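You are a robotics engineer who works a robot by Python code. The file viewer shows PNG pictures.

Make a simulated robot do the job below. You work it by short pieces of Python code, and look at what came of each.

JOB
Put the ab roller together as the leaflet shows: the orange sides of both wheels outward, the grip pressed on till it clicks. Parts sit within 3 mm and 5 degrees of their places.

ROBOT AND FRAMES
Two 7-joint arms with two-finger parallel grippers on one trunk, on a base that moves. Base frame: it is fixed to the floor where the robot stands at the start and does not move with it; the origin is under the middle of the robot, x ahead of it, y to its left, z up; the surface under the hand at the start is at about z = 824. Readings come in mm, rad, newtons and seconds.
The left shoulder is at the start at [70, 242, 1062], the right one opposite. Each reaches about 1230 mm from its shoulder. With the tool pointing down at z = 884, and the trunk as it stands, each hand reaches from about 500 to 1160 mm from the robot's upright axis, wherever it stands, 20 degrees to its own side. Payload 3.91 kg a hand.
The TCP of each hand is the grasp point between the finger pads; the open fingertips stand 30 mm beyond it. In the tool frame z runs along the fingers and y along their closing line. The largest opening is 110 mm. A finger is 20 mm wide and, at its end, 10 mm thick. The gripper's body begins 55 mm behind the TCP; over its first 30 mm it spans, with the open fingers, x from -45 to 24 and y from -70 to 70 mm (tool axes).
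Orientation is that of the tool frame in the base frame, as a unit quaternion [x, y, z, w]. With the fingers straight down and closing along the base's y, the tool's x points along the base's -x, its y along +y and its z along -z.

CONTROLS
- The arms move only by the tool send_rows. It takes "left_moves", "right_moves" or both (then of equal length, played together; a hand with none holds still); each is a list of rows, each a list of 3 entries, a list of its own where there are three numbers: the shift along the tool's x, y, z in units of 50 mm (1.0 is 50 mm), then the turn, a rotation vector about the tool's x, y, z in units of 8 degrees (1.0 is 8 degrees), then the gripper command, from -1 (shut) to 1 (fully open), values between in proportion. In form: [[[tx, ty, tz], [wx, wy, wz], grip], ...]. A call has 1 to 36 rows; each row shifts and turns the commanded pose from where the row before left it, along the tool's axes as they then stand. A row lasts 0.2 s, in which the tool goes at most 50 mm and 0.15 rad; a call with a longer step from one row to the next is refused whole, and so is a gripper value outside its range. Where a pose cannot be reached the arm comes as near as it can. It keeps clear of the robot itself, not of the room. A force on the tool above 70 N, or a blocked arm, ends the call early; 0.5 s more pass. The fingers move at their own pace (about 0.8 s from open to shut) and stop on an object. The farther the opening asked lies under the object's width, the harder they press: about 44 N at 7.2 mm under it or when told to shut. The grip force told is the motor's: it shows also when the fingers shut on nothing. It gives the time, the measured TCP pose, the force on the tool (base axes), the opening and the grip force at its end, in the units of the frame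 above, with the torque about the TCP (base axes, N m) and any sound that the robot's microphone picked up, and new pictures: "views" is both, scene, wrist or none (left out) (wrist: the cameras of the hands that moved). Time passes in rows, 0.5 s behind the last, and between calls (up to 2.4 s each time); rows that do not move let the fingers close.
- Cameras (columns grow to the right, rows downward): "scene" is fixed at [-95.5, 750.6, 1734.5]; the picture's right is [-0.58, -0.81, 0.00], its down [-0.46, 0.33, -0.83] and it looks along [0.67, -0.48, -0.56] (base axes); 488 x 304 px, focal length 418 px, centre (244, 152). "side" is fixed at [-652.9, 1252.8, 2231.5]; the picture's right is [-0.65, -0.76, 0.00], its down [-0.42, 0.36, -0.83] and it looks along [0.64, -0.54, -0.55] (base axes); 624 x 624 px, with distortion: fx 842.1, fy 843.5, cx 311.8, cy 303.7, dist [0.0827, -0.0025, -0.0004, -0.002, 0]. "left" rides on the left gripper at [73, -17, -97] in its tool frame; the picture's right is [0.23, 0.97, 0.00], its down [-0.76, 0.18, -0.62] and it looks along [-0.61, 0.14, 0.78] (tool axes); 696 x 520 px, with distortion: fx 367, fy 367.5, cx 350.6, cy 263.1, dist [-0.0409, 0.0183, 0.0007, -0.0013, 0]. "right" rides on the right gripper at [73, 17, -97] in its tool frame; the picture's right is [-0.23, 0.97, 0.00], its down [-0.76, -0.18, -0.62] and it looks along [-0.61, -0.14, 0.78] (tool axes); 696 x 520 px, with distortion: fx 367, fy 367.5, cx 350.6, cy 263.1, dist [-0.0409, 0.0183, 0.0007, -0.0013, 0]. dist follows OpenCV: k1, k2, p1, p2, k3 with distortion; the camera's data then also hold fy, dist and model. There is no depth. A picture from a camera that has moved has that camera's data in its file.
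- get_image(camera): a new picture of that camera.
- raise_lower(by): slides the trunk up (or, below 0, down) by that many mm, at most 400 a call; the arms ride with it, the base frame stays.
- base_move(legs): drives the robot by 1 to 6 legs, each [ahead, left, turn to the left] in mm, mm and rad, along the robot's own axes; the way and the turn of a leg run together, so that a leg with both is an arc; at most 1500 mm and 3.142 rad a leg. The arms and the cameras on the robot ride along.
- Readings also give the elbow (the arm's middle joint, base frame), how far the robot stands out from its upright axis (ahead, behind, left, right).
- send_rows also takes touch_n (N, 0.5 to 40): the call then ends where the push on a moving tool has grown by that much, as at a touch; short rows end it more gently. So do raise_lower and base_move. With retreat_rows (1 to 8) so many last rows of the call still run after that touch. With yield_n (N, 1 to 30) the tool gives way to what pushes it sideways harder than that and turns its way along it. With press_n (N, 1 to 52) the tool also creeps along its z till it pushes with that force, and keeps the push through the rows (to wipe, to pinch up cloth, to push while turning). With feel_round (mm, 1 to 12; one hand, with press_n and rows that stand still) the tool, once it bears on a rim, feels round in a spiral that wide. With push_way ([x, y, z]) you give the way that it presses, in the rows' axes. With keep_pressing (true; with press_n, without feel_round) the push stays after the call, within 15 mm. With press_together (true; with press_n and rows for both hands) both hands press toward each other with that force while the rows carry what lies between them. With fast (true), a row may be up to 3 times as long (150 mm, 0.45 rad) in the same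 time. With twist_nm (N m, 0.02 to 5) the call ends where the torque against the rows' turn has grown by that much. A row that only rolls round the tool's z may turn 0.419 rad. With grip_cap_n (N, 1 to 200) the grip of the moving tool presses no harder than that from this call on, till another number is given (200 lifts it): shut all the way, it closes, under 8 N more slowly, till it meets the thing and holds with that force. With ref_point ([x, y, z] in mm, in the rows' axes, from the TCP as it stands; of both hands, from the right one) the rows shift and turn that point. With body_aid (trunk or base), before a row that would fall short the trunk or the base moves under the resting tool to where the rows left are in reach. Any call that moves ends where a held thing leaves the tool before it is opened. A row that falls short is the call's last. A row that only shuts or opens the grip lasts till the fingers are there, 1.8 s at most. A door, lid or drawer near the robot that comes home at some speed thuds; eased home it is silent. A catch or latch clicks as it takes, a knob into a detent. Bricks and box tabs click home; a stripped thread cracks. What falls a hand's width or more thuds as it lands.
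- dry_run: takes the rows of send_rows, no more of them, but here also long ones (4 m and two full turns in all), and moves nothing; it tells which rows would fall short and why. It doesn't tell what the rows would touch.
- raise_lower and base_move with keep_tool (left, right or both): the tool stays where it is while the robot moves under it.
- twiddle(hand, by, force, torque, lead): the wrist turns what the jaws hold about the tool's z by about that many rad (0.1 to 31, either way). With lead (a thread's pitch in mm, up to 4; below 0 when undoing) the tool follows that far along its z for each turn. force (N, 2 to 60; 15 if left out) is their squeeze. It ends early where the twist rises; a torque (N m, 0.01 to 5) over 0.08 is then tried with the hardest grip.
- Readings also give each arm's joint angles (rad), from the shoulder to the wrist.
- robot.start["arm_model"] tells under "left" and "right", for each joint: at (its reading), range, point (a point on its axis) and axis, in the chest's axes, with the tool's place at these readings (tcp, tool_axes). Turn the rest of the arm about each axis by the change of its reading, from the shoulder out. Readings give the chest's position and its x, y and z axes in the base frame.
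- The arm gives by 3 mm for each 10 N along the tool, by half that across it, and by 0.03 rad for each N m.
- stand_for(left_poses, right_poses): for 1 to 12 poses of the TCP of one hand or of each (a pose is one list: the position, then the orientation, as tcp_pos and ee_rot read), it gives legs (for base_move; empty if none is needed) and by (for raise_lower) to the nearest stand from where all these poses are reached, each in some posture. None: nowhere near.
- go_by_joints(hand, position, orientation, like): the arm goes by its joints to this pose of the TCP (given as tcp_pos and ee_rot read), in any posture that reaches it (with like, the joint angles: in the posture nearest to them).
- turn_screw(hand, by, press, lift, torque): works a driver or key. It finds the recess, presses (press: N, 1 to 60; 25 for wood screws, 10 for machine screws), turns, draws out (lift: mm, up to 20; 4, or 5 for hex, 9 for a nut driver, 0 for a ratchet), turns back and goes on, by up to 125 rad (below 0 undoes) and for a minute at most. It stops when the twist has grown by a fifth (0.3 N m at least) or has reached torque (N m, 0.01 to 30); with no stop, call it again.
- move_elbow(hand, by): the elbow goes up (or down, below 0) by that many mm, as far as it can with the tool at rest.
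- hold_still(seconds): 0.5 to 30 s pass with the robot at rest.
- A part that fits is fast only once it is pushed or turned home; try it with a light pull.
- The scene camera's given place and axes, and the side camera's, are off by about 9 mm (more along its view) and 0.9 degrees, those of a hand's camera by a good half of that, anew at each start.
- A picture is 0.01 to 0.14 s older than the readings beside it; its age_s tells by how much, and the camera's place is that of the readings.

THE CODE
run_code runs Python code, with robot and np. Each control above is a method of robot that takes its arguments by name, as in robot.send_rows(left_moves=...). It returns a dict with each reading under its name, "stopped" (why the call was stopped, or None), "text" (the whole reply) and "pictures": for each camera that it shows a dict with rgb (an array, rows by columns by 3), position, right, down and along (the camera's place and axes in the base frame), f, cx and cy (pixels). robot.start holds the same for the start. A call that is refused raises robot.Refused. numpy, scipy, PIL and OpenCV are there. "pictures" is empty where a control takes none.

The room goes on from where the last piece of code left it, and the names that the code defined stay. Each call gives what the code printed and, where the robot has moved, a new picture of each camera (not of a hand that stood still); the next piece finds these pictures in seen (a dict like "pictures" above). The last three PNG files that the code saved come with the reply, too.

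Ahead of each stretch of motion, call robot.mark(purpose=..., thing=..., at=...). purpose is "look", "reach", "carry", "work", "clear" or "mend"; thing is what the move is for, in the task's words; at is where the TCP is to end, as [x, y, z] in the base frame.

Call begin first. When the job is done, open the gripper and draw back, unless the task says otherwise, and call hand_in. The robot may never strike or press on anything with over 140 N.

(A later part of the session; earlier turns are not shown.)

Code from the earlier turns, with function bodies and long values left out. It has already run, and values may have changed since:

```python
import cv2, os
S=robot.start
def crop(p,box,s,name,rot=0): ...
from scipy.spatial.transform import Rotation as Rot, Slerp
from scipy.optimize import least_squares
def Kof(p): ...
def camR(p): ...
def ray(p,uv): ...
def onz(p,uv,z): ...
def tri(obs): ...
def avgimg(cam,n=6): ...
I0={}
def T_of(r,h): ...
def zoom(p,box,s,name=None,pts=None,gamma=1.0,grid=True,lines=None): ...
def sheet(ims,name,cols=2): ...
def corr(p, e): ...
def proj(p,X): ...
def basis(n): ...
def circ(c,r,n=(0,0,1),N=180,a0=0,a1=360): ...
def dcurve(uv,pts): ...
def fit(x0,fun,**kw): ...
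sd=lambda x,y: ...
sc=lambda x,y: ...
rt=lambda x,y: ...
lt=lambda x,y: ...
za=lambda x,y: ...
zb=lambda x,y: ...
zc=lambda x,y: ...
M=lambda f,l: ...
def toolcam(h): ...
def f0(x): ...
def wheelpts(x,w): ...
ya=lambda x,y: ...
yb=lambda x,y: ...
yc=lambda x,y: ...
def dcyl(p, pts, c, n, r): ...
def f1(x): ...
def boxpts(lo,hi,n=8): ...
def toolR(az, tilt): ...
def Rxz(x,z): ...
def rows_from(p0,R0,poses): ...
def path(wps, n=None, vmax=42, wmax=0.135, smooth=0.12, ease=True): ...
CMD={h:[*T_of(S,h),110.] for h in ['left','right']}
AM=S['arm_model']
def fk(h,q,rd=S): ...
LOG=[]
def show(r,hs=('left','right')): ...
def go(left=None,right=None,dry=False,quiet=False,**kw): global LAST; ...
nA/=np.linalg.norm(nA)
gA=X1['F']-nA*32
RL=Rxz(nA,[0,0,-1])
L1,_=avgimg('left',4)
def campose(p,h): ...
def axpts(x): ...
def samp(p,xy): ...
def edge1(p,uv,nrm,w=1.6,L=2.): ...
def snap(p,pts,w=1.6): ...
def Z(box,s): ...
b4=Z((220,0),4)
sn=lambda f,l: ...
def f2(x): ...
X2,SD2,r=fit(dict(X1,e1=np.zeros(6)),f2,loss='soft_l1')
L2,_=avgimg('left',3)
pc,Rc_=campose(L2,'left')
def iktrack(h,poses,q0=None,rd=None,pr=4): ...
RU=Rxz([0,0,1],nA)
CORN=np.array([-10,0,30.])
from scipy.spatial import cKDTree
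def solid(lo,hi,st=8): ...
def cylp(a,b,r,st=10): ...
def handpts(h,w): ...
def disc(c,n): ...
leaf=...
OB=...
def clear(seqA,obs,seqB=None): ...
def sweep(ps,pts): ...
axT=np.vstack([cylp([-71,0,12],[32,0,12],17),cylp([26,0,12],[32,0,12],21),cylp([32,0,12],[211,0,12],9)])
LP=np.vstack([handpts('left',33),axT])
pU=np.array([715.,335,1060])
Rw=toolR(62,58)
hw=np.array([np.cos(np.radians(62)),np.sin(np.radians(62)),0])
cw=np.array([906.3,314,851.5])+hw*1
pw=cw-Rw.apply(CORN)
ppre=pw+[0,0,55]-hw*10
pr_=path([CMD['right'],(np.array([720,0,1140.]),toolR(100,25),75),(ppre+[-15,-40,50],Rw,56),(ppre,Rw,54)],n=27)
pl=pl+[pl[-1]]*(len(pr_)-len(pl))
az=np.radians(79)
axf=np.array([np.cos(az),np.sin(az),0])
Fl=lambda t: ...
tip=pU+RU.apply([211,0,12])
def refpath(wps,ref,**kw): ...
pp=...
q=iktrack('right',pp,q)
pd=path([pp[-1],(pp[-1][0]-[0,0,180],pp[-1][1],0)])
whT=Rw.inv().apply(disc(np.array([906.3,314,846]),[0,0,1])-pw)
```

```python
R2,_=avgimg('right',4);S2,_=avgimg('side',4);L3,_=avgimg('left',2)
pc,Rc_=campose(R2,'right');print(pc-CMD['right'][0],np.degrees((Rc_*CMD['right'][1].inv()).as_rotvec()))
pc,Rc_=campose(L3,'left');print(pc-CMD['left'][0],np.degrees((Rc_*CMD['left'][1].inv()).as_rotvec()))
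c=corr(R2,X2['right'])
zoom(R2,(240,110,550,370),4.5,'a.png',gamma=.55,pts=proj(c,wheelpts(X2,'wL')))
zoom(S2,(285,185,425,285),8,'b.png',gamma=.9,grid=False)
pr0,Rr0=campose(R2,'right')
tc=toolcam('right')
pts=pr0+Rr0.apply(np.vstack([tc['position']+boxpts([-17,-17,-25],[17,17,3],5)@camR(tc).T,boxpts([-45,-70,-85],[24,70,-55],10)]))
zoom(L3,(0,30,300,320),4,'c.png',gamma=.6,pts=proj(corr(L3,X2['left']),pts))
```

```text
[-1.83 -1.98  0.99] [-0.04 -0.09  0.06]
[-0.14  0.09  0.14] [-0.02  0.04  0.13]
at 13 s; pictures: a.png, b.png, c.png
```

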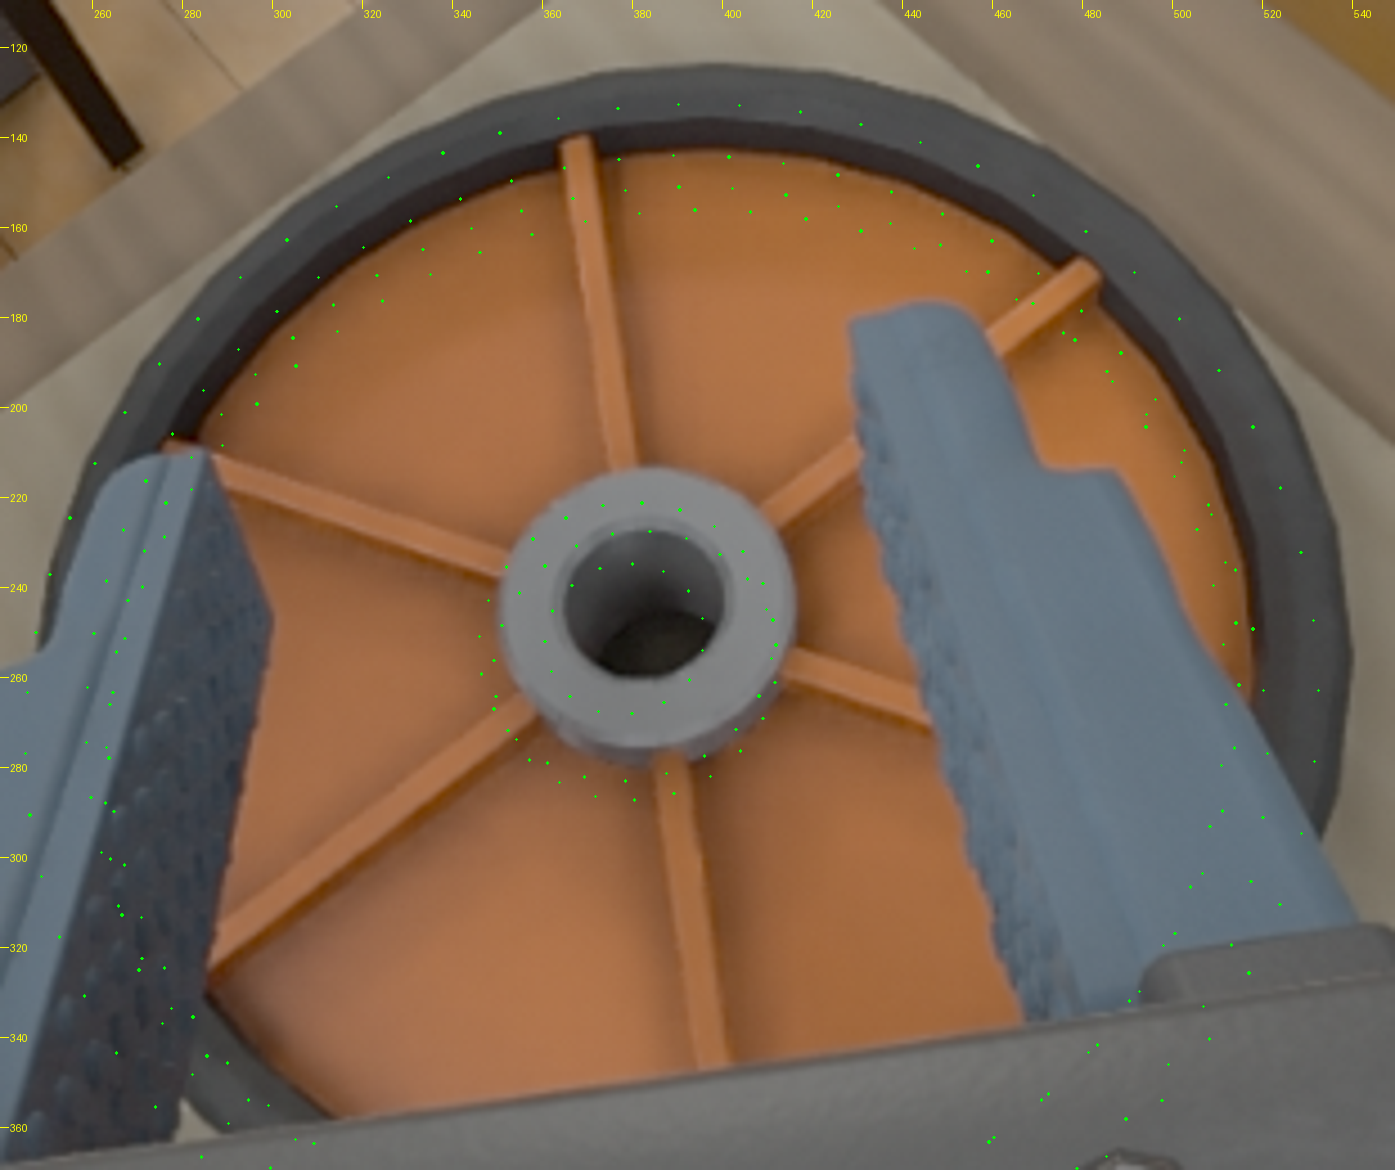

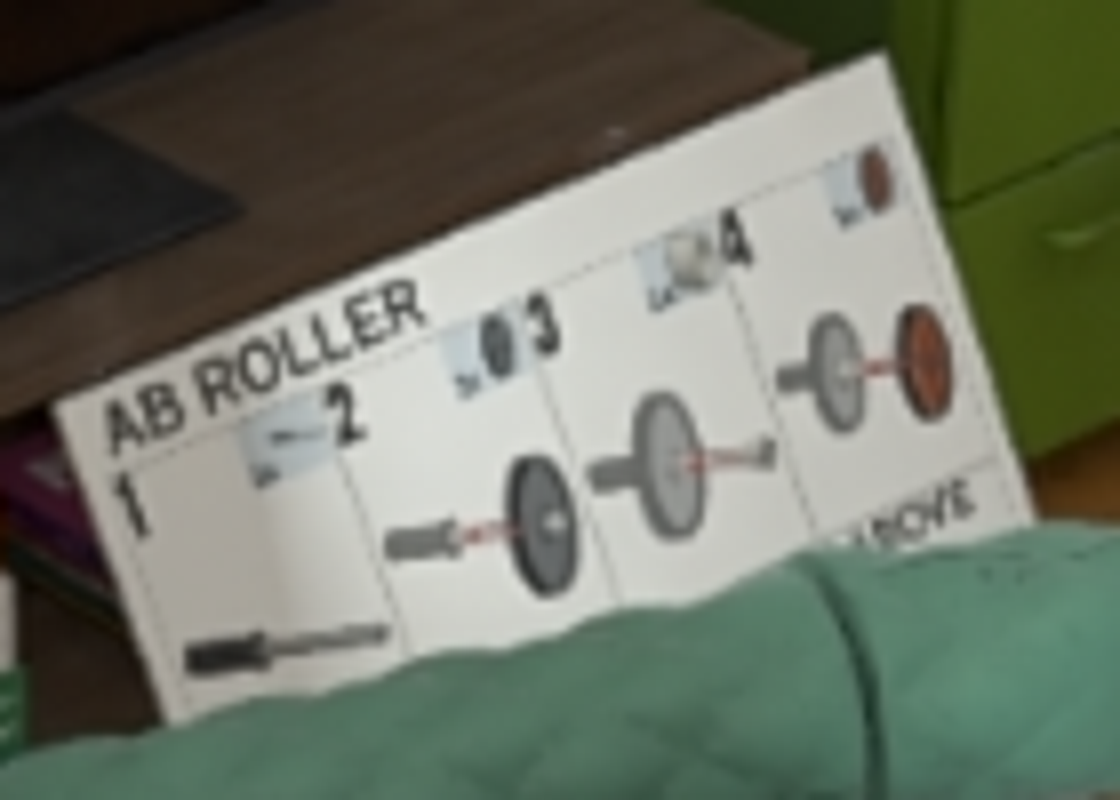

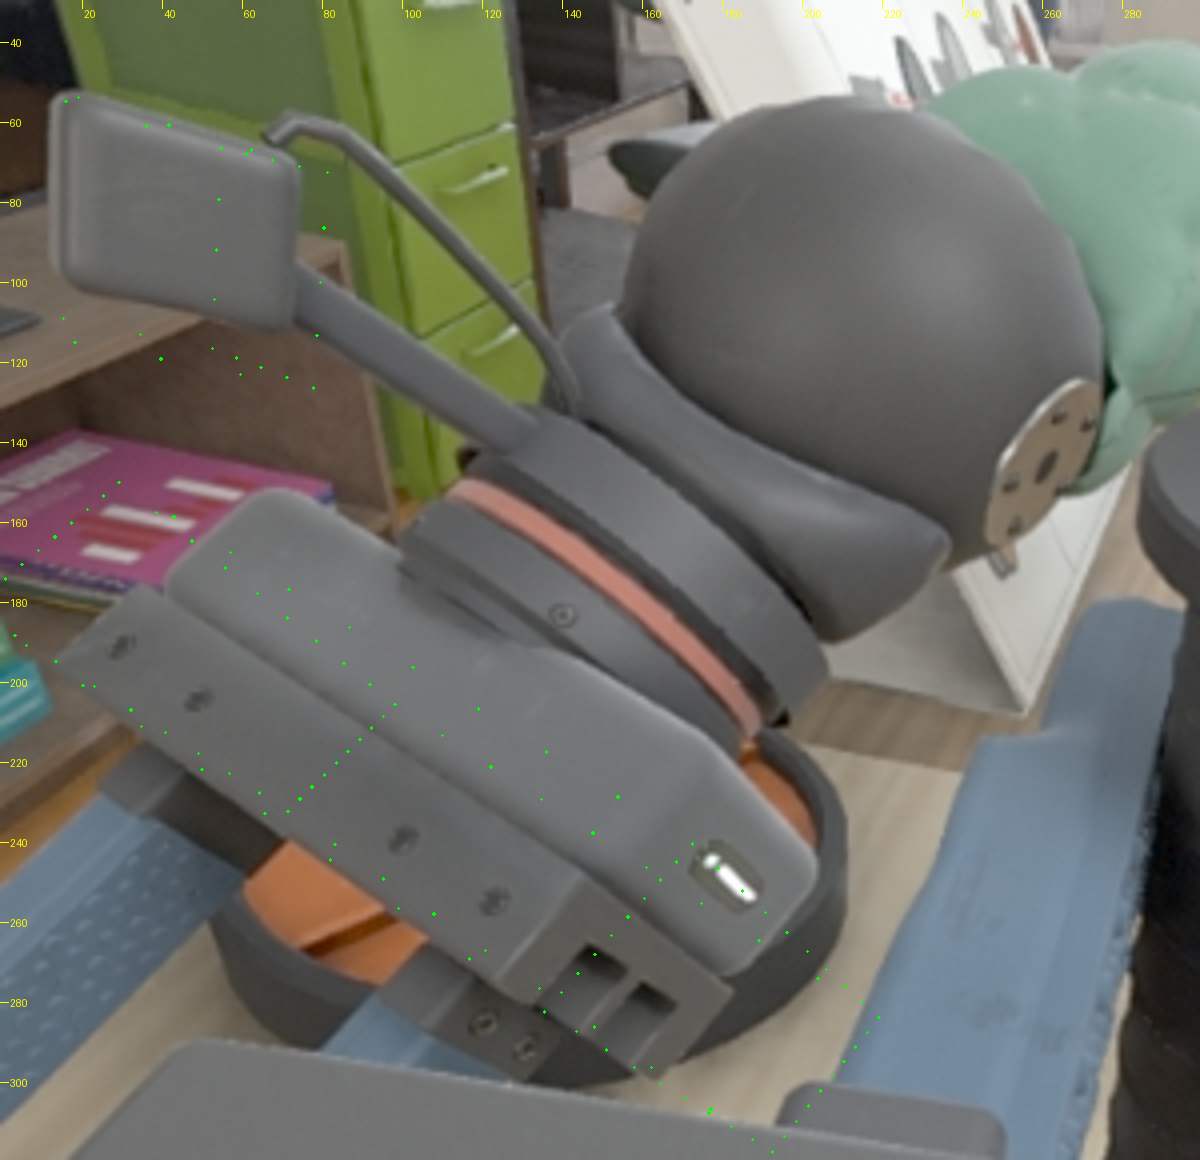

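```python
def atpose(img,p,R,e=None):
    h=img['cam'];tc=toolcam(h)
    if e is not None: tc=corr(tc,e)
    q=dict(img);q['position']=p+R.apply(tc['position'])
    for k in('right','down','along'): q[k]=R.apply(tc[k])
    return q
def blend(img,cmd,rd):
    h=img['cam'];a=campose(img,h);b=T_of(rd,h)
    return .6*cmd[0]+.2*a[0]+.2*b[0],Rot.concatenate([cmd[1],a[1],b[1]]).mean([.45,.45,.1])
def occl(img):
    a=img['flt'];m=(a[...,2]>a[...,0]*1.25+3)&(a[...,2]>a[...,1]*1.1)
    m=cv2.morphologyEx(m.astype(np.uint8),cv2.MORPH_OPEN,np.ones((3,3),np.uint8))
    poly={'right':[(0,520),(20,485),(85,387),(662,308),(696,345),(696,520)],'left':[(0,335),(47,288),(588,368),(640,458),(680,520),(0,520)]}[img['cam']]
    cv2.fillPoly(m,[np.array(poly)],1);return cv2.dilate(m,np.ones((9,9),np.uint8))>0
def autoedge(img,uv,w=2,gmin=3,mask=None,L=2):
    t=np.gradient(uv,axis=0);t/=np.linalg.norm(t,axis=1)[:,None];o=[]
    H,W_=img['rgb'].shape[:2]
    for a,b in zip(uv,t):
        if not(4<a[0]<W_-5 and 4<a[1]<H-5):continue
        if mask is not None and mask[int(a[1]),int(a[0])]:continue
        e,g,ok=edge1(img,a,np.array([b[1],-b[0]]),w,L)
        if ok and g>gmin:o.append(e)
    return np.array(o).reshape(-1,2)
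z45=Z((240,110),4.5);s2=lambda l:snap(R2,M(z45,l))
E2=[('ro','zt',s2([(720,63),(500,103),(320,205),(170,357),(900,88),(1100,178),(1250,330),(1335,520),(1352,680),(50,600)])),
('ri','zt',s2([(720,117),(900,148),(450,190),(280,318),(260,1055),(300,1090)])),
('ri','zw',s2([(720,149),(900,177),(1020,232),(450,220),(280,347),(1170,385),(1230,510)])),
('rh','zh',s2([(650,466),(498,610),(795,600),(540,510),(750,502),(640,747)])),
('rb','zh',s2([(645,528),(563,605),(725,600),(640,679)])),
('rh','zw',s2([(620,765),(720,750)]))]
FT2=[('right',55.0,[z45(207,447),z45(274,612),z45(848,320),None]),('left',62.0,[b4(163,702),None,b4(783,831),b4(727,982)])]
VP={'R2':blend(R2,CMD['right'],LAST),'L1':blend(L1,[np.array([gA[0],gA[1],935]),RL],LOG[0])}
I0raw=dict(I0);L1raw=L1
for h in('left','right'):
    a=campose(I0raw[h],h);b=T_of(S,h);VP[h]=((a[0]+b[0])/2,Rot.from_quat([0,1,0,0]))
def pert(pR,e): return pR[0]+e[:3],Rot.from_rotvec(np.radians(e[3:]))*pR[1]
def f3(x):
    global L1
    for h in('left','right'): I0[h]=atpose(I0raw[h],*pert(VP[h],x['p'+h]))
    L1=atpose(L1raw,*VP['L1'])
    res=f2(x)
    for k,s in(('pleft',1),('pright',1),('e2',.6)): res.append(x[k]/[s,s,s,.1,.1,.1])
    c=atpose(R2,*pert(VP['R2'],x['e2']),x['right'])
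    for r,z,pts in E2: res.append(dcurve(proj(c,circ([*x['wL'],x[z]],x[r])),pts)/0.4)
    res.append((proj(c,x['mFL'])[0]-[400.5,82])/1.)
    res.append((proj(c,x['ribL'])[0]-z45(1093,267))/1.)
    for h,w,l in FT2:
        pts=[[a*x['fx'],b*(w/2+x['fy']-55),x['fz']] for b in(-1,1) for a in (1,-1)]
        for X,uv in zip(pts,l):
            if uv is not None: res.append((proj(corr(toolcam(h),x[h]),X)[0]-uv)/.8)
    return res
X3,SD3,r=fit(dict(X2,e2=np.zeros(6),pleft=np.zeros(6),pright=np.zeros(6)),f3,loss='soft_l1',max_nfev=25)
print(r.cost,len(r.fun),r.fun[-16:])
for k in X3: print(k,np.round(X3[k],3),np.round(SD3[k],2))
print(VP['R2'][0]-CMD['right'][0])
```

```text
197.33677511823782 437 [ 0.53 -0.06  0.43 -0.87  0.65 -0.    0.59  1.68 -0.72 -0.42  0.68  0.29 -0.36  0.06 -0.6  -0.96]
left [ 6.27  1.55 -5.52  0.19 -0.02  0.11] [0.47 0.55 1.02 0.15 0.15 0.11]
right [-1.74 -1.27 -0.69 -0.05 -0.71 -0.49] [0.48 0.56 0.98 0.16 0.16 0.13]
side [-1.55 -0.48 -0.28  0.1   0.32 -0.11] [5.13 5.25 6.19 0.13 0.13 0.21]
scene [ 1.31  5.91  0.55  0.1  -0.52 -0.9 ] [4.32 5.79 4.08 0.23 0.17 0.21]
wL [908.65 315.57] [0.9  0.75]
wR [915.69 106.  ] [1.   0.78]
ri 70.504 0.23
ro 79.164 0.25
rh 17.987 0.08
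rb 9.723 0.08
zt 858.348 1.18
zb 833.887 1.25
zw 851.19 1.21
zh 859.982 1.18
fx 9.512 0.14
fy 55.371 0.28
fz 29.747 0.54
mFR [1014.65    4.59  828.45] [1.94 1.2  1.65]
mFL [999.39 423.79 828.49] [1.49 1.14 1.64]
mNR [597.57  -9.63 828.45] [2.41 2.62 1.68]
mNL [581.57 407.82 828.45] [2.34 2.11 1.68]
ribR [986.65 108.06 857.18] [1.41 0.98 1.51]
ribL [979.78 317.89 856.92] [1.26 0.92 1.48]
leafA [818.26 -59.15 822.34] [1.95 1.3  3.02]
leafB [ 828.41 -480.71  826.08] [3.91 6.93 6.6 ]
leafC [1007.55  -52.77  824.48] [2.62 1.38 2.66]
ad [0.03 0.  ] [0. 0.]
F [766.21 266.56 855.83] [0.71 0.68 1.18]
rf 21.098 0.21
tf 5.527 0.31
Lg 103.255 0.43
rg 16.817 0.12
Lr 179.161 0.68
rr 9.249 0.12
G [642.26 169.2 ] [2.05 1.88]
Gt 932.781 2.36
Sp [643.3   89.42 853.51] [1.1  0.91 1.86]
rs 16.448 0.58
zs 832.997 2.52
e1 [-0.24 -0.26  0.12  0.07 -0.05  0.09] [0.65 0.62 0.58 0.11 0.1  0.12]
e2 [-1.72 -0.65 -0.35  0.04  0.85 -0.01] [0.96 0.72 0.62 0.11 0.35 0.1 ]
pleft [ 0.61  0.73  0.81  0.02 -0.04  0.07] [0.94 0.97 1.05 0.09 0.1  0.1 ]
pright [ 0.47  0.6  -0.05  0.06  0.    0.06] [0.93 1.02 0.84 0.12 0.1  0.11]
[-0.81 -0.43  0.24]
at 13 s; pictures: none, as the robot has not moved
```

```python
ER=X3['right'].copy();EL=X3['left'].copy()
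DIM=dict(ri=70.5,ro=79.1,rh=18.,rb=9.72,zt=-1.7,zw=-8.8,zh=0.,zb=-26.1)
def nrm(a): n=np.array([a[0],a[1],1.]);return n/np.linalg.norm(n)
c=atpose(R2,*CMD['right'][:2],ER)
for sg in (1e-4,1):
    x,s_,r=fit(dict(c=np.array([908,315,860.]),a=np.zeros(2)),lambda x:[dcurve(proj(c,circ(x['c']+nrm(x['a'])*DIM[z],DIM[r],nrm(x['a']))),pts)/.4 for r,z,pts in E2]+[x['a']/sg])
    print(x['c'],np.degrees(x['a']),s_['c'],np.degrees(s_['a']),r.cost, r.fun)
print(onz(c,(400.5,82),829),onz(c,(421,37),824))
for uv in [(245,200),(0,381),(696,323)]: print(onz(c,uv,829))
print('rib',[np.degrees(np.arctan2(*(onz(c,z45(*u),857)-x['c'])[1::-1])) for u in [(577,136),(1093,267),(215,958)]])
pts=CMD['right'][0]+CMD['right'][1].apply([[0,0,-190]]);ptl=CMD['left'][0]+CMD['left'][1].apply([[0,0,-190],[211,0,12],[-71,0,12]])
zoom(S2,(140,240,300,390),7,'a.png',gamma=.6,pts=proj(corr(S2,X3['side']),np.vstack([pts,ptl])))
```

```text
[912.42 316.31 860.87] [-0.  0.] [0.07 0.09 0.14] [0.01 0.01] 155.79422989518162 [-3.71 -4.87  3.47  4.77 -1.84 -0.74 -0.07 -1.18 -0.74 -6.37 -2.47 -0.95  5.19  8.74 -0.01  1.51 -1.48 -0.8  -4.82  2.39  2.94  1.27  2.19 -0.16 -0.64  2.21
 -1.21  1.85 -0.47  0.43 -3.03  2.64 -0.41 -1.64  1.9  -0.25  0.16]
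[911.96 316.69 860.67] [-1.23  0.67] [0.09 0.1  0.19] [0.17 0.16] 119.37375927498162 [-3.   -5.49  1.65  2.17 -0.31  1.07  1.18 -1.07 -1.64 -8.87 -1.94  0.2   4.29  6.93  0.42  2.04 -0.81  0.62 -3.19  1.36  0.88  2.52  2.62 -0.35  1.33 -0.66
 -0.3   0.27 -0.16  0.28 -0.76 -0.15  0.01 -1.11  0.99 -0.02  0.01]
[1003.64  425.97  829.  ] [1045.88  455.3   824.  ]
[858.24 420.18 829.  ]
[639.13 417.56 829.  ]
[1017.43  191.46  829.  ]
rib [np.float64(61.664964537423174), np.float64(1.9854419165968729), np.float64(-177.43040449469135)]
at 13 s; pictures: a.png
```

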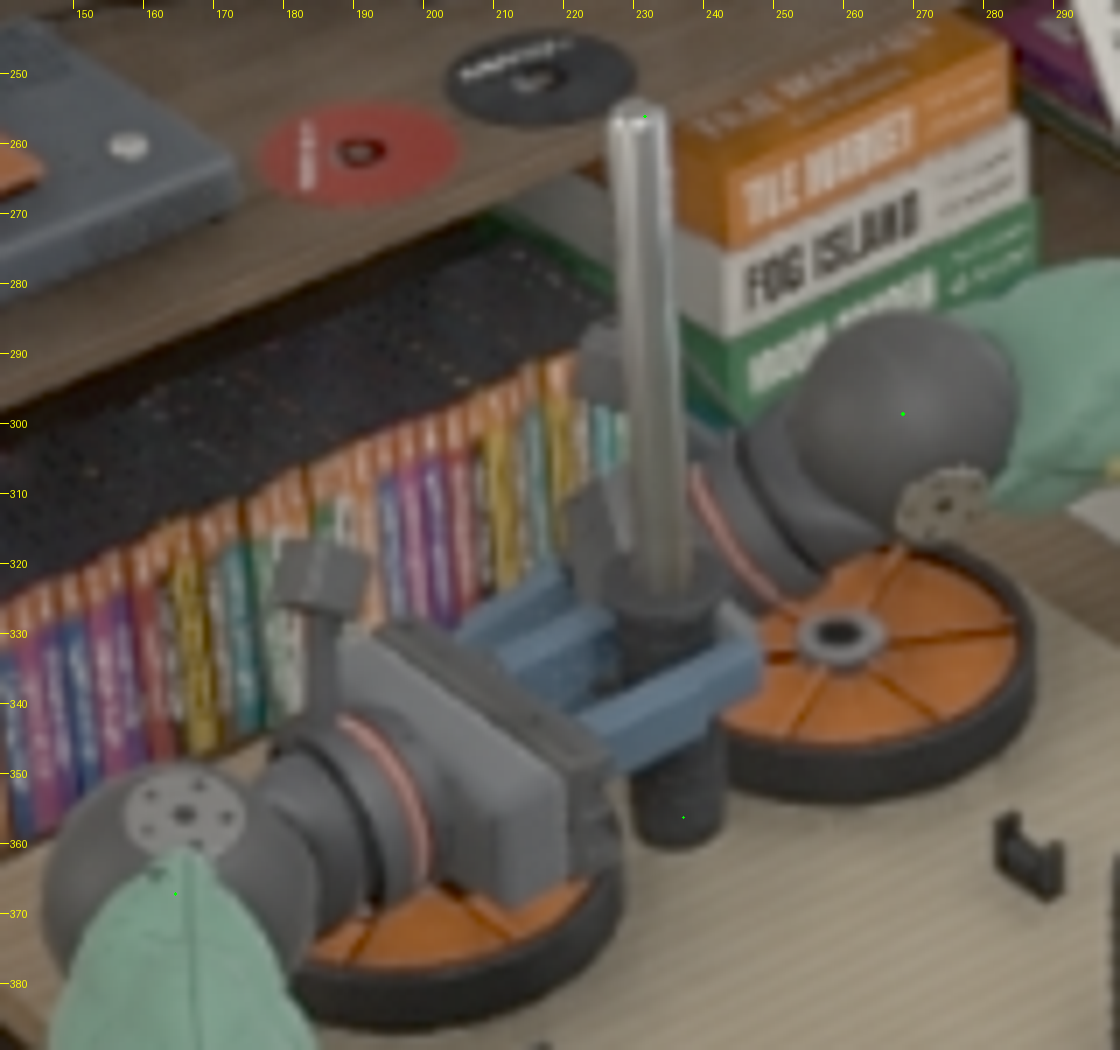

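```python
def arcs(c,cen,n,r,side,N=None):
    # side: 'all','far','near' as seen from the camera
    N=N or int(max(40,r*1.6));X=circ(cen,r,n,N=N);rad=(X-cen)/r;v=c['position']-X;v/=np.linalg.norm(v,axis=1)[:,None]
    d=(rad*v).sum(1)
    return X,{'all':d>-9,'far':d<-.12,'near':d>.12}[side]
def autoarc(c,X,keep,w,mask,gmin=2.):
    uv=proj(c,X);t=np.gradient(uv,axis=0);t/=np.linalg.norm(t,axis=1)[:,None];o=[]
    H,W_=c['rgb'].shape[:2]
    for a,b,k in zip(uv,t,keep):
        if not k or not(4<a[0]<W_-5 and 4<a[1]<H-5) or mask[int(a[1]),int(a[0])]:continue
        e,g,ok=edge1(c,a,np.array([b[1],-b[0]]),w,1.5)
        if ok and g>gmin:o.append(e)
    return np.array(o).reshape(-1,2)
WC=[('ro','zt','far'),('ri','zt','near'),('ri','zw','far'),('ro','zb','near'),('rh','zh','all'),('rb','zh','all')]
def fitrings(c,cen,n,rings,D,ws=(5,3,1.5,1.2),mask=None,free=(),sa=1.):
    mask=occl(c) if mask is None else mask;D=dict(D);cen=np.array(cen,float);n=np.array(n,float)
    for w in ws:
        ed=[(r,z,autoarc(c,*arcs(c,cen+n*D[z],n,D[r],s),w,mask)) for r,z,s in rings];ed=[e for e in ed if len(e[2])]
        a,b,n=basis(n);D0=dict(D)
        def f(x):
            nn=n+a*x['a'][0]+b*x['a'][1];nn/=np.linalg.norm(nn);d=dict(D0,**{k:x[k] for k in free})
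            return [dcurve(proj(c,circ(x['c']+nn*d[z],d[r],nn)),pts)/.25 for r,z,pts in ed]+[x['a']/sa]
        x,s_,r=fit(dict(c=cen,a=np.zeros(2),**{k:D[k] for k in free}),f,loss='cauchy' if w<2.5 else 'soft_l1')
        cen=x['c'];n=n+a*x['a'][0]+b*x['a'][1];n/=np.linalg.norm(n);D.update({k:x[k] for k in free})
    print('c',cen,'+-',s_['c'],'n',(n*57.3),'+-',np.degrees(s_['a']),'medres',np.median(abs(r.fun))*.25,len(r.fun),{k:round(D[k],2) for k in free})
    return cen,n,np.vstack([e[2] for e in ed]),D
cen,n,pts,D=fitrings(c,[912,316.5,860.7],[0,0,1],WC,DIM)
cen,n,pts,D=fitrings(c,cen,n,WC,DIM,ws=(2,1.2),free=('ri','rh','rb','zw'))
zoom(R2,(240,110,550,370),4,'a.png',gamma=.55,pts=pts)
```

```text
c [911.69 316.03 862.41] +- [0.04 0.06 0.12] n [ 0.11 -0.43 57.3 ] +- [0.08 0.08] medres 0.2112422705522616 203 {}
c [911.67 315.92 862.66] +- [0.03 0.05 0.1 ] n [ 0.07 -0.48 57.3 ] +- [0.06 0.06] medres 0.09938802589236312 204 {'ri': np.float64(70.27), 'rh': np.float64(17.82), 'rb': np.float64(9.64), 'zw': np.float64(-9.09)}
at 13 s; pictures: a.png
```

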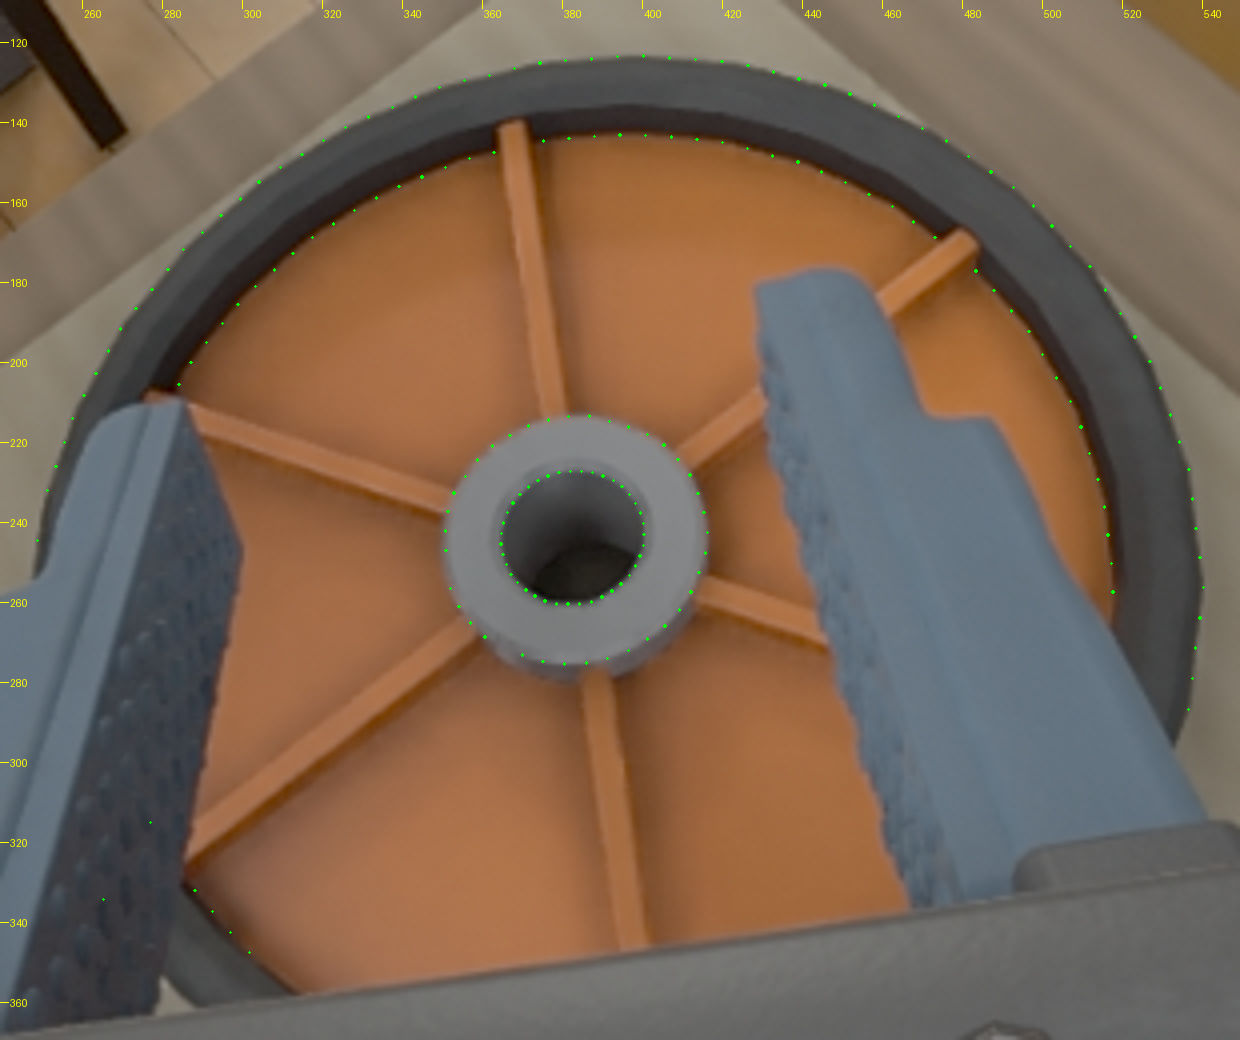

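```python
DIM=dict(ri=71.,ro=80.,rh=18.,rb=9.75,zt=-1.7,zw=-9.,zh=0.,zb=-26.3)
cen,n,pts,D=fitrings(c,[912.1,316.6,860.5],n,WC,DIM,ws=(2,1.2),free=('zt','zw'))
CORN=np.array([-9.7,0,30.])
robot.mark(purpose='reach',thing='first wheel, by its hub',at=(cen+[0,0,-8.5]+hw-Rw.apply(CORN)).tolist())
p1=cen+[0,0,-1]+hw*1.0-Rw.apply(CORN)
r=go(right=path([CMD['right'],(p1+[0,0,18],Rw,52),(p1,Rw,50)],n=5))
def look(h,n=3):
    im,_=avgimg(h,n);pc,Rc_=campose(im,h);print(h,'campose-cmd',pc-CMD[h][0],np.degrees((Rc_*CMD[h][1].inv()).as_rotvec()))
    return atpose(im,*CMD[h][:2],ER if h=='right' else EL)
c=look('right')
cen2,n2,pts,D=fitrings(c,cen,n,WC,DIM)
zoom(c,(180,40,600,370),3,'a.png',gamma=.55,pts=pts)
```

```text
c [911.95 316.72 860.63] +- [0.04 0.08 0.19] n [ 0.09 -0.47 57.3 ] +- [0.07 0.1 ] medres 0.09946740699957089 206 {'zt': np.float64(-1.72), 'zw': np.float64(-9.07)}
t 14.3 stopped: None
left p [ 715.3  335.2 1062.5] dp [0.3 0.2 2.5] dR [-0.06  0.06  0.2 ] F [-1.0, 0.1, -2.4] T [0.05, 0.02, 0.01] w 33.3 44.9
   q [0.991, 1.218, -0.848, 1.843, 2.864, -1.014, 1.817] elbow [263.6, 744.3, 965.7]
right p [902.5 299.8 884.5] dp [-0.39  0.12  0.75] dR [-0.14 -0.06  0.15] F [0.5, -0.2, 0.1] T [-0.01, 0.01, -0.02] w 48.8 0.0
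   q [1.51, 0.171, -1.618, 1.379, -1.85, 0.501, 0.262] elbow [609.3, -295.1, 1027.1]
    ["right joints allow a turn about the tool's z of: [3.316, -3.316]"] [9.0, 4.1, 1063.6]
right campose-cmd [-1.73 -0.84  2.2 ] [-0.27  0.18  0.17]
c [910.29 316.58 859.28] +- [0.02 0.03 0.04] n [-0.03 -0.54 57.3 ] +- [0.03 0.04] medres 0.11098353539695387 232 {}
at 14 s; pictures: scene, right, left, side, a.png
```

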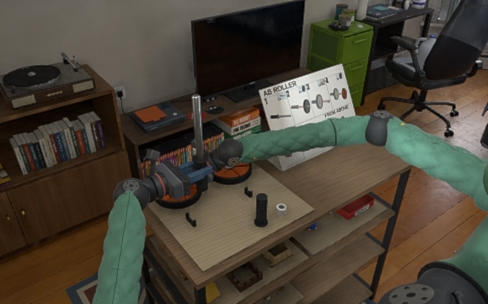

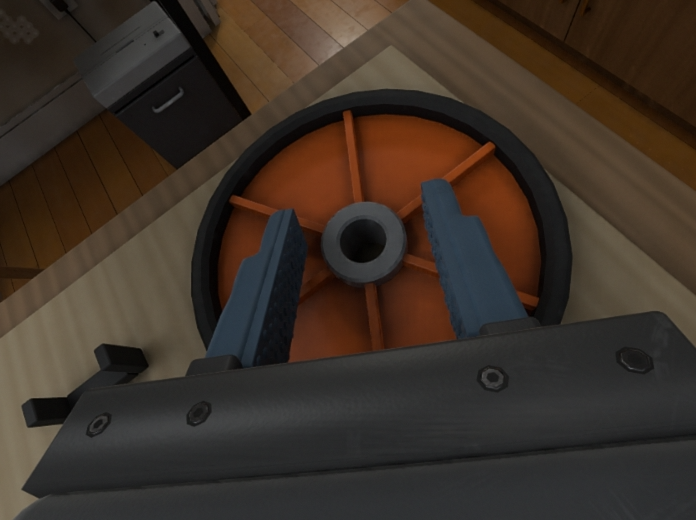

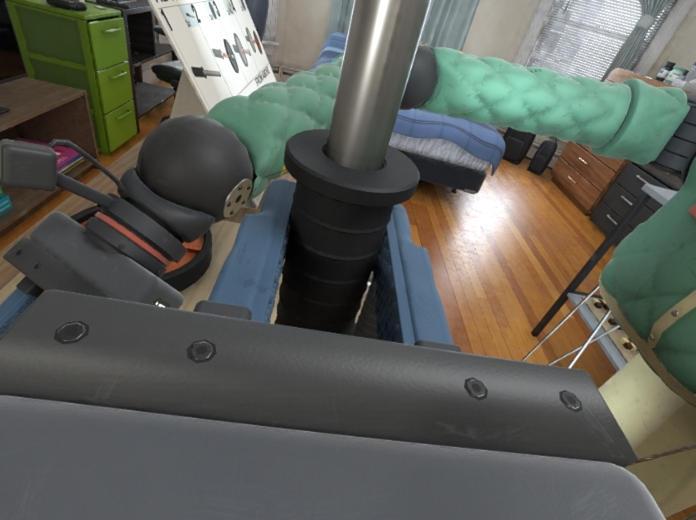

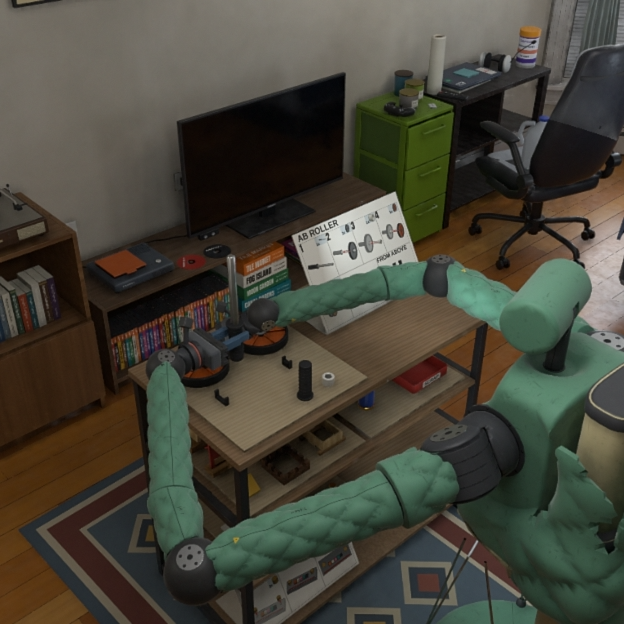

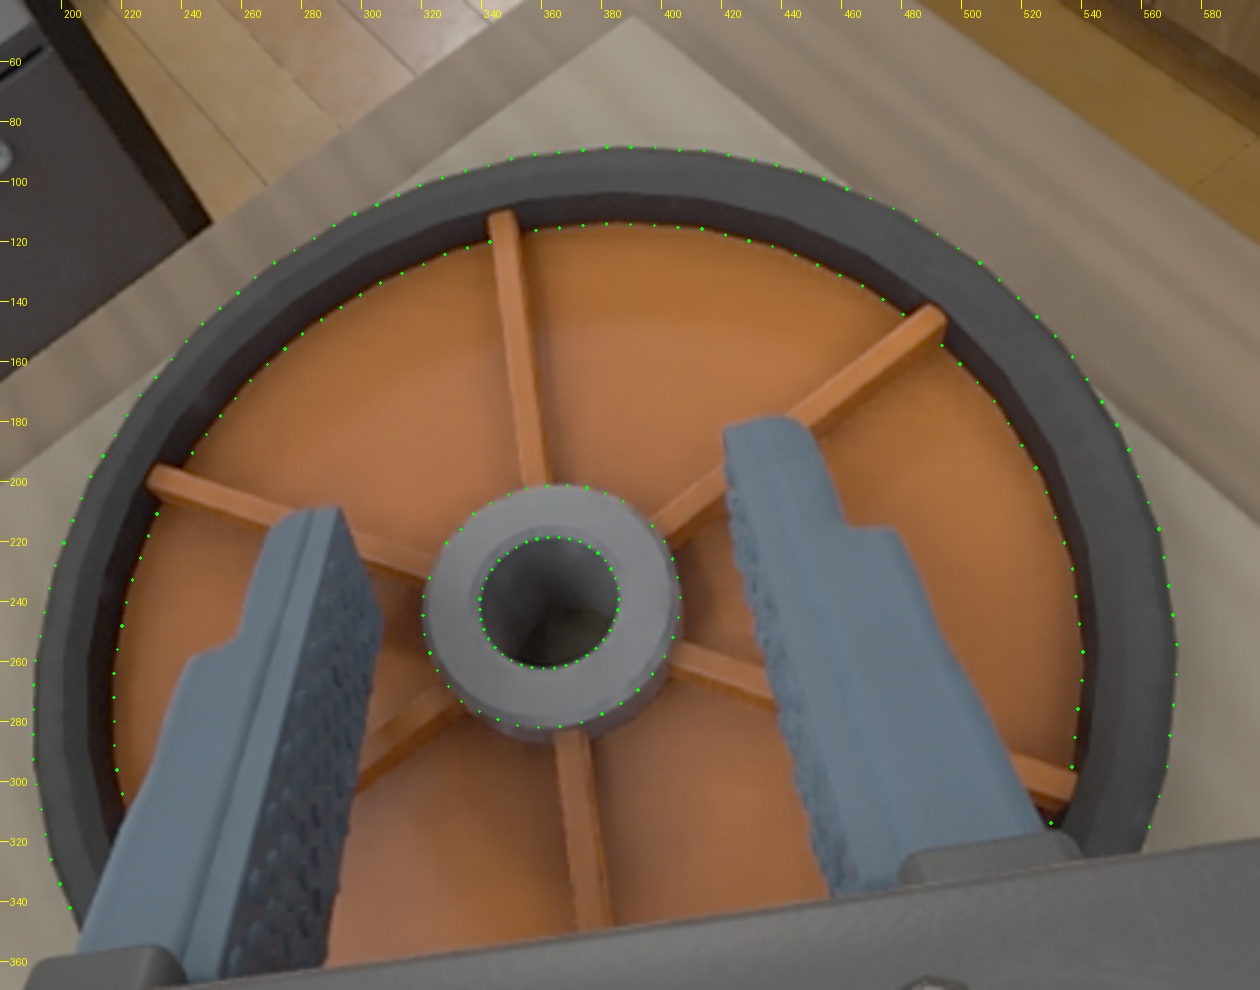

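```python
p0=CMD['right'][0].copy();pt=cen2+hw*1.0-Rw.apply(CORN)
ps=[(pt+[0,0,-d],Rw,50) for d in (3,5.5,7,8,9,9.8,10.5)]
r=go(right=ps,touch_n=2.5)
c=look('right')
cen3,n3,pts,D=fitrings(c,cen2+[0,0,CMD['right'][0][2]-r['right_tcp_pos'][2]+.7],n2,WC,DIM)
print('hub top above corner',cen3-(CMD['right'][0]+Rw.apply(CORN)))
```

```text
t 15.8 stopped: stopped in row 5 (right hand): the force on the tool changed by as much as was asked; the commanded pose now lies on the row's line, as far along as the tool got
left p [ 715.4  335.2 1062.4] dp [0.4 0.2 2.4] dR [-0.17  0.05  0.19] F [0.6, 0.4, -2.0] T [0.04, 0.0, -0.01] w 33.3 44.2
   q [0.991, 1.218, -0.848, 1.843, 2.864, -1.014, 1.817] elbow [263.6, 744.3, 965.7]
right p [902.1 299.2 876.6] dp [ 0.87 -0.34  3.69] dR [-0.06 -0.01  0.2 ] F [0.1, 0.0, 1.2] T [0.05, 0.02, 0.0] w 48.8 0.0
   q [1.501, 0.175, -1.62, 1.382, -1.864, 0.496, 0.269] elbow [608.8, -300.3, 1020.5]
    ["right joints allow a turn about the tool's z of: [3.316, -3.316]", "stopped in row 5 (right hand): the force on the tool changed by as much as was asked; the commanded pose now lies on the row's line, as far along as the tool got"] [8.8, 4.0, 1063.6]
right campose-cmd [-1.09 -0.49  4.64] [-0.17  0.12  0.2 ]
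c [911.07 317.2  855.62] +- [0.02 0.02 0.04] n [-0.08 -0.53 57.3 ] +- [0.03 0.03] medres 0.10802338777790249 239 {}
hub top above corner [ 0.31 -0.26  6.83]
at 16 s; pictures: scene, right, left, side
```

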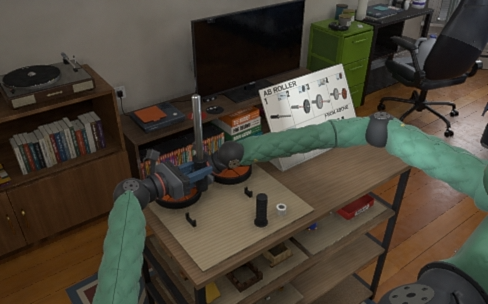

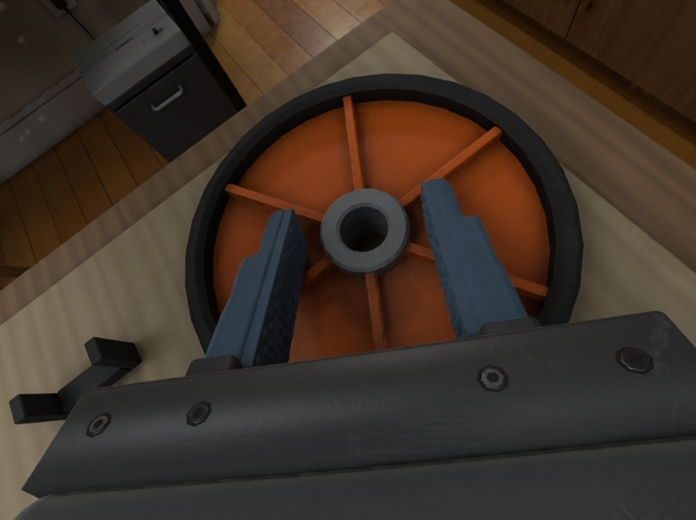

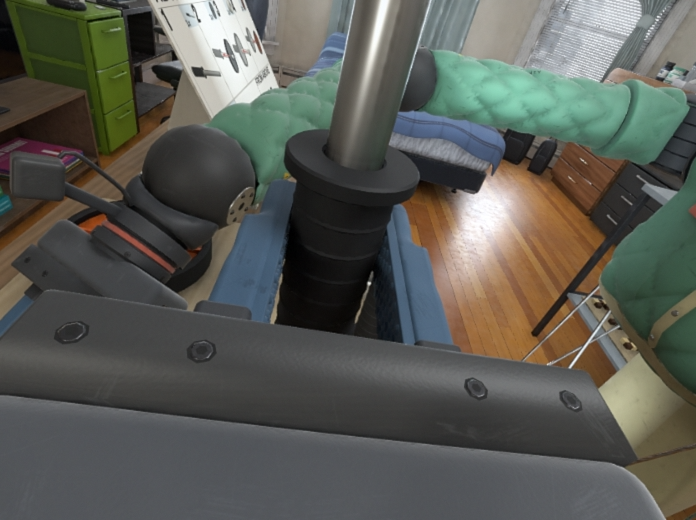

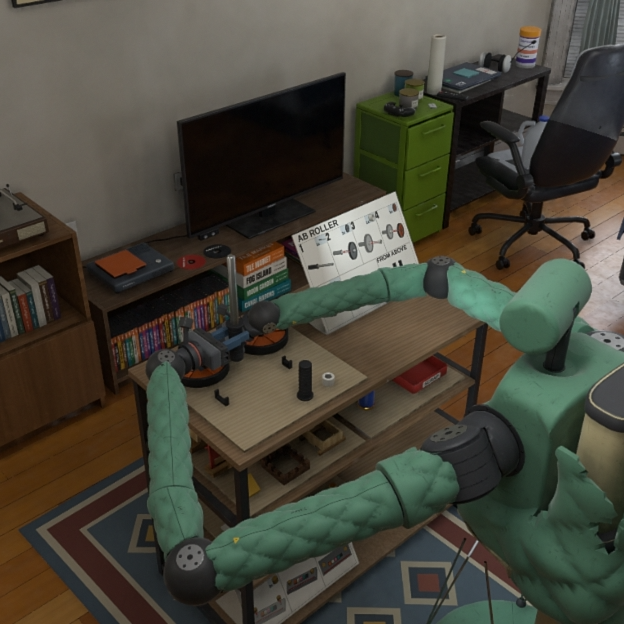

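```python
CMD['right'][0]=CMD['right'][0]+[0,0,3.2]
p0=CMD['right'][0].copy()
r=go(right=[(p0,Rw,0)])
c=look('right',2)
cen4,n4,pts,D=fitrings(c,cen3+[0,0,3.2],n3,WC,DIM)
print('hub top above corner',cen4-(CMD['right'][0]+Rw.apply(CORN)))
if 31<r['right_gripper_width']<44:
    robot.mark(purpose='carry',thing='first wheel onto the axle, orange side toward the fixed grip',at=(tip+[0,0,-160]-Fl(1).apply(CORN)).tolist())
    r=go(right=[(p0+[0,0,d],Rw,0) for d in (3,12,28,40)])
    c=look('right')
    cen5,n5,pts,D=fitrings(c,cen4+[0,0,40],n4,WC,DIM)
    print('hub top above corner',cen5-(CMD['right'][0]+Rw.apply(CORN)))
```

```text
t 16.6 stopped: None
left p [ 715.4  335.3 1062.5] dp [0.4 0.3 2.5] dR [-0.11 -0.    0.25] F [-0.4, -0.3, -2.5] T [0.05, 0.0, -0.02] w 33.3 44.1
   q [0.991, 1.218, -0.848, 1.843, 2.864, -1.014, 1.817] elbow [263.6, 744.3, 965.7]
right p [899.8 298.7 878.3] dp [-1.43 -0.84  2.19] dR [ 0.11 -0.09  0.27] F [0.5, 1.7, 1.5] T [0.12, -0.14, -0.01] w 35.0 44.2
   q [1.497, 0.175, -1.618, 1.384, -1.871, 0.492, 0.274] elbow [605.1, -298.4, 1022.4]
    ["right joints allow a turn about the tool's z of: [3.316, -3.316]"] [8.9, 4.1, 1063.6]
right campose-cmd [-2.63 -0.68  2.56] [ 0.09 -0.08  0.24]
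c [910.41 316.96 858.75] +- [0.02 0.02 0.04] n [ 0.03 -0.26 57.3 ] +- [0.03 0.03] medres 0.11896317428217773 233 {}
hub top above corner [-0.35 -0.5   6.77]
t 17.8 stopped: None
left p [ 715.4  335.2 1062.4] dp [0.4 0.2 2.4] dR [-0.06  0.06  0.2 ] F [0.6, 1.0, -3.0] T [0.01, -0.01, 0.01] w 33.3 44.3
   q [0.991, 1.218, -0.848, 1.843, 2.864, -1.014, 1.817] elbow [263.6, 744.3, 965.7]
right p [903.2 300.5 917.6] dp [1.97 0.96 1.49] dR [-0.01  0.02  0.11] F [0.1, 0.3, -1.5] T [-0.05, 0.01, 0.01] w 35.0 43.6
   q [1.536, 0.178, -1.592, 1.391, -1.824, 0.532, 0.257] elbow [605.8, -301.4, 1038.5]
    ["right joints allow a turn about the tool's z of: [3.316, -3.316]"] [9.1, 4.0, 1063.6]
right campose-cmd [-0.32 -1.73  1.93] [-0.19  0.03  0.22]
c [910.4  316.95 898.74] +- [0.02 0.01 0.03] n [ 0.01 -0.31 57.3 ] +- [0.03 0.03] medres 0.13087715057603844 229 {}
hub top above corner [-0.36 -0.51  6.76]
at 18 s; pictures: scene, right, side
```

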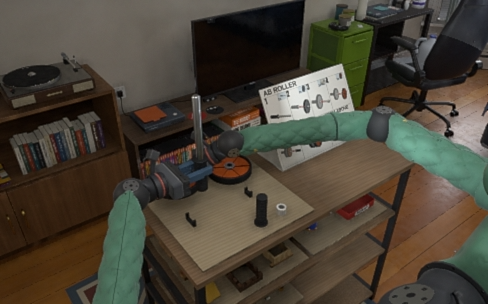

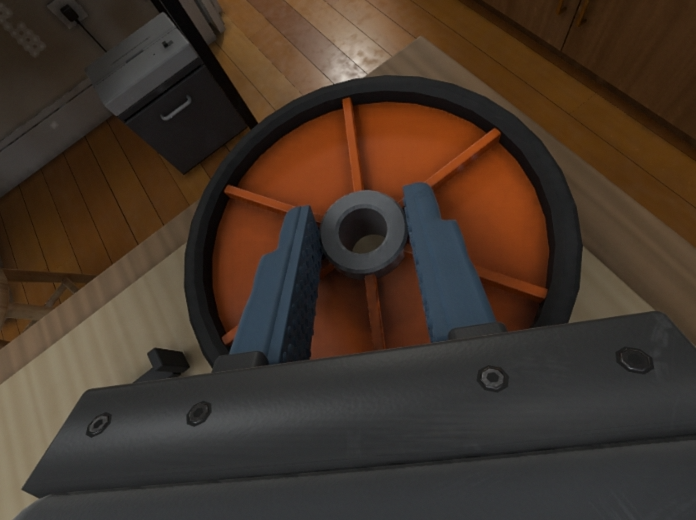

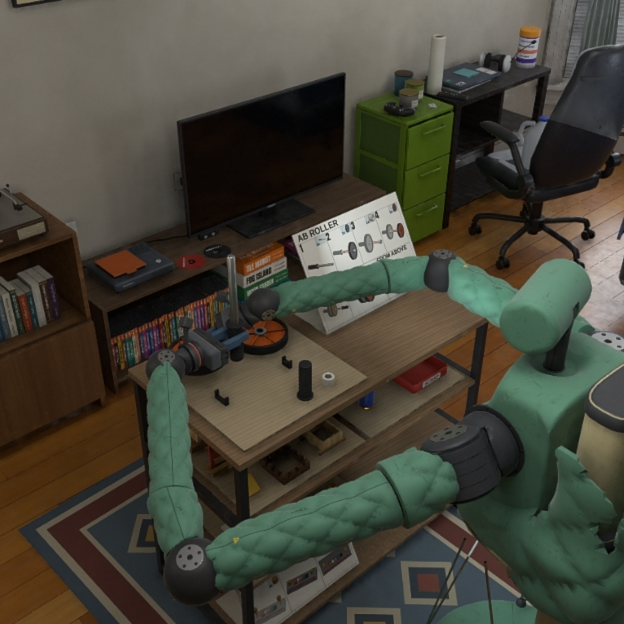

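```python
HUB=Rw.inv().apply(cen5-CMD['right'][0]);HN=Rw.inv().apply(n5);print(HUB,HN)
CMD['right'][0]=CMD['right'][0]+[0,0,0.8]
h0=CMD['right'][0]+Rw.apply(HUB)
pp=refpath([(h0,Rw,0),(h0+[-5,0,100],Fl(.03),0),(np.array([865,305,1200]),Fl(.42),0),(tip+[85,-25,50],Fl(.8),0),(tip+[10,-12,55],Fl(.97),0),(tip+[0,0,20],Fl(1),0)],HUB,smooth=.08,n=32)
whT=disc(HUB-HN*14,HN)
LPw=sweep([CMD['left']],LP)[0];t=cKDTree(LPw)
print([round(t.query(a)[0].min()) for a in sweep(pp,np.vstack([handpts('right',35),whT]))])
print(clear(sweep(pp,np.vstack([handpts('right',36),whT])),['leaf','grip','wR','vb']))
go(right=pp,dry=True)
go(right=pp+path([pp[-1],(pp[-1][0]-[0,0,175],pp[-1][1],0)],n=4),dry=True)
q=iktrack('right',pp)
print(np.abs(np.array([[np.linalg.norm(a),np.linalg.norm(b)] for a,b,g in rows_from(*CMD['right'][:2],pp)])).max(0))
```

```text
[-4.3  -0.08 25.89] [ 0.85  0.   -0.53]
[83, 73, 73, 65, 57, 55, 53, 52, 61, 75, 86, 88, 91, 93, 96, 96, 98, 86, 72, 59, 46, 34, 23, 11, 7, 8, 20, 32, 26, 25, 14, 10]
{'leaf': (147, 22), 'grip': (142, 0), 'wR': (61, 0), 'vb': (54, 0)}
DRY {'right_moves': 32} every row is in reach
DRY {'right_moves': 36} every row is in reach
0 [ 1.54  0.17 -1.58  1.36 -1.77  0.55  0.22] err 0.0 elbow [ 609. -294. 1043.]
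4 [ 1.6   0.15 -1.44  1.3  -1.47  0.75  0.15] err 0.0 elbow [ 610. -287. 1079.]
8 [ 1.61  0.11 -1.29  1.15 -1.16  1.    0.23] err 0.0 elbow [ 611. -262. 1090.]
12 [ 1.62  0.05 -1.18  1.01 -0.91  1.18  0.43] err 0.0 elbow [ 611. -235. 1100.]
16 [ 1.6   0.03 -1.1   0.96 -0.7   1.24  0.71] err 0.0 elbow [ 611. -224. 1093.]
20 [ 1.55  0.05 -1.04  1.03 -0.52  1.13  1.02] err 0.0 elbow [ 612. -233. 1066.]
24 [ 1.48  0.08 -1.    1.21 -0.36  0.88  1.33] err 0.0 elbow [ 611. -254. 1029.]
28 [ 1.37  0.12 -0.99  1.48 -0.22  0.49  1.56] err 0.0 elbow [ 604. -275.  974.]
31 [ 1.28  0.11 -0.98  1.61 -0.17  0.3   1.61] err 0.0 elbow [ 594. -269.  925.]
[0.61 0.81]
at 18 s; pictures: scene, side
```

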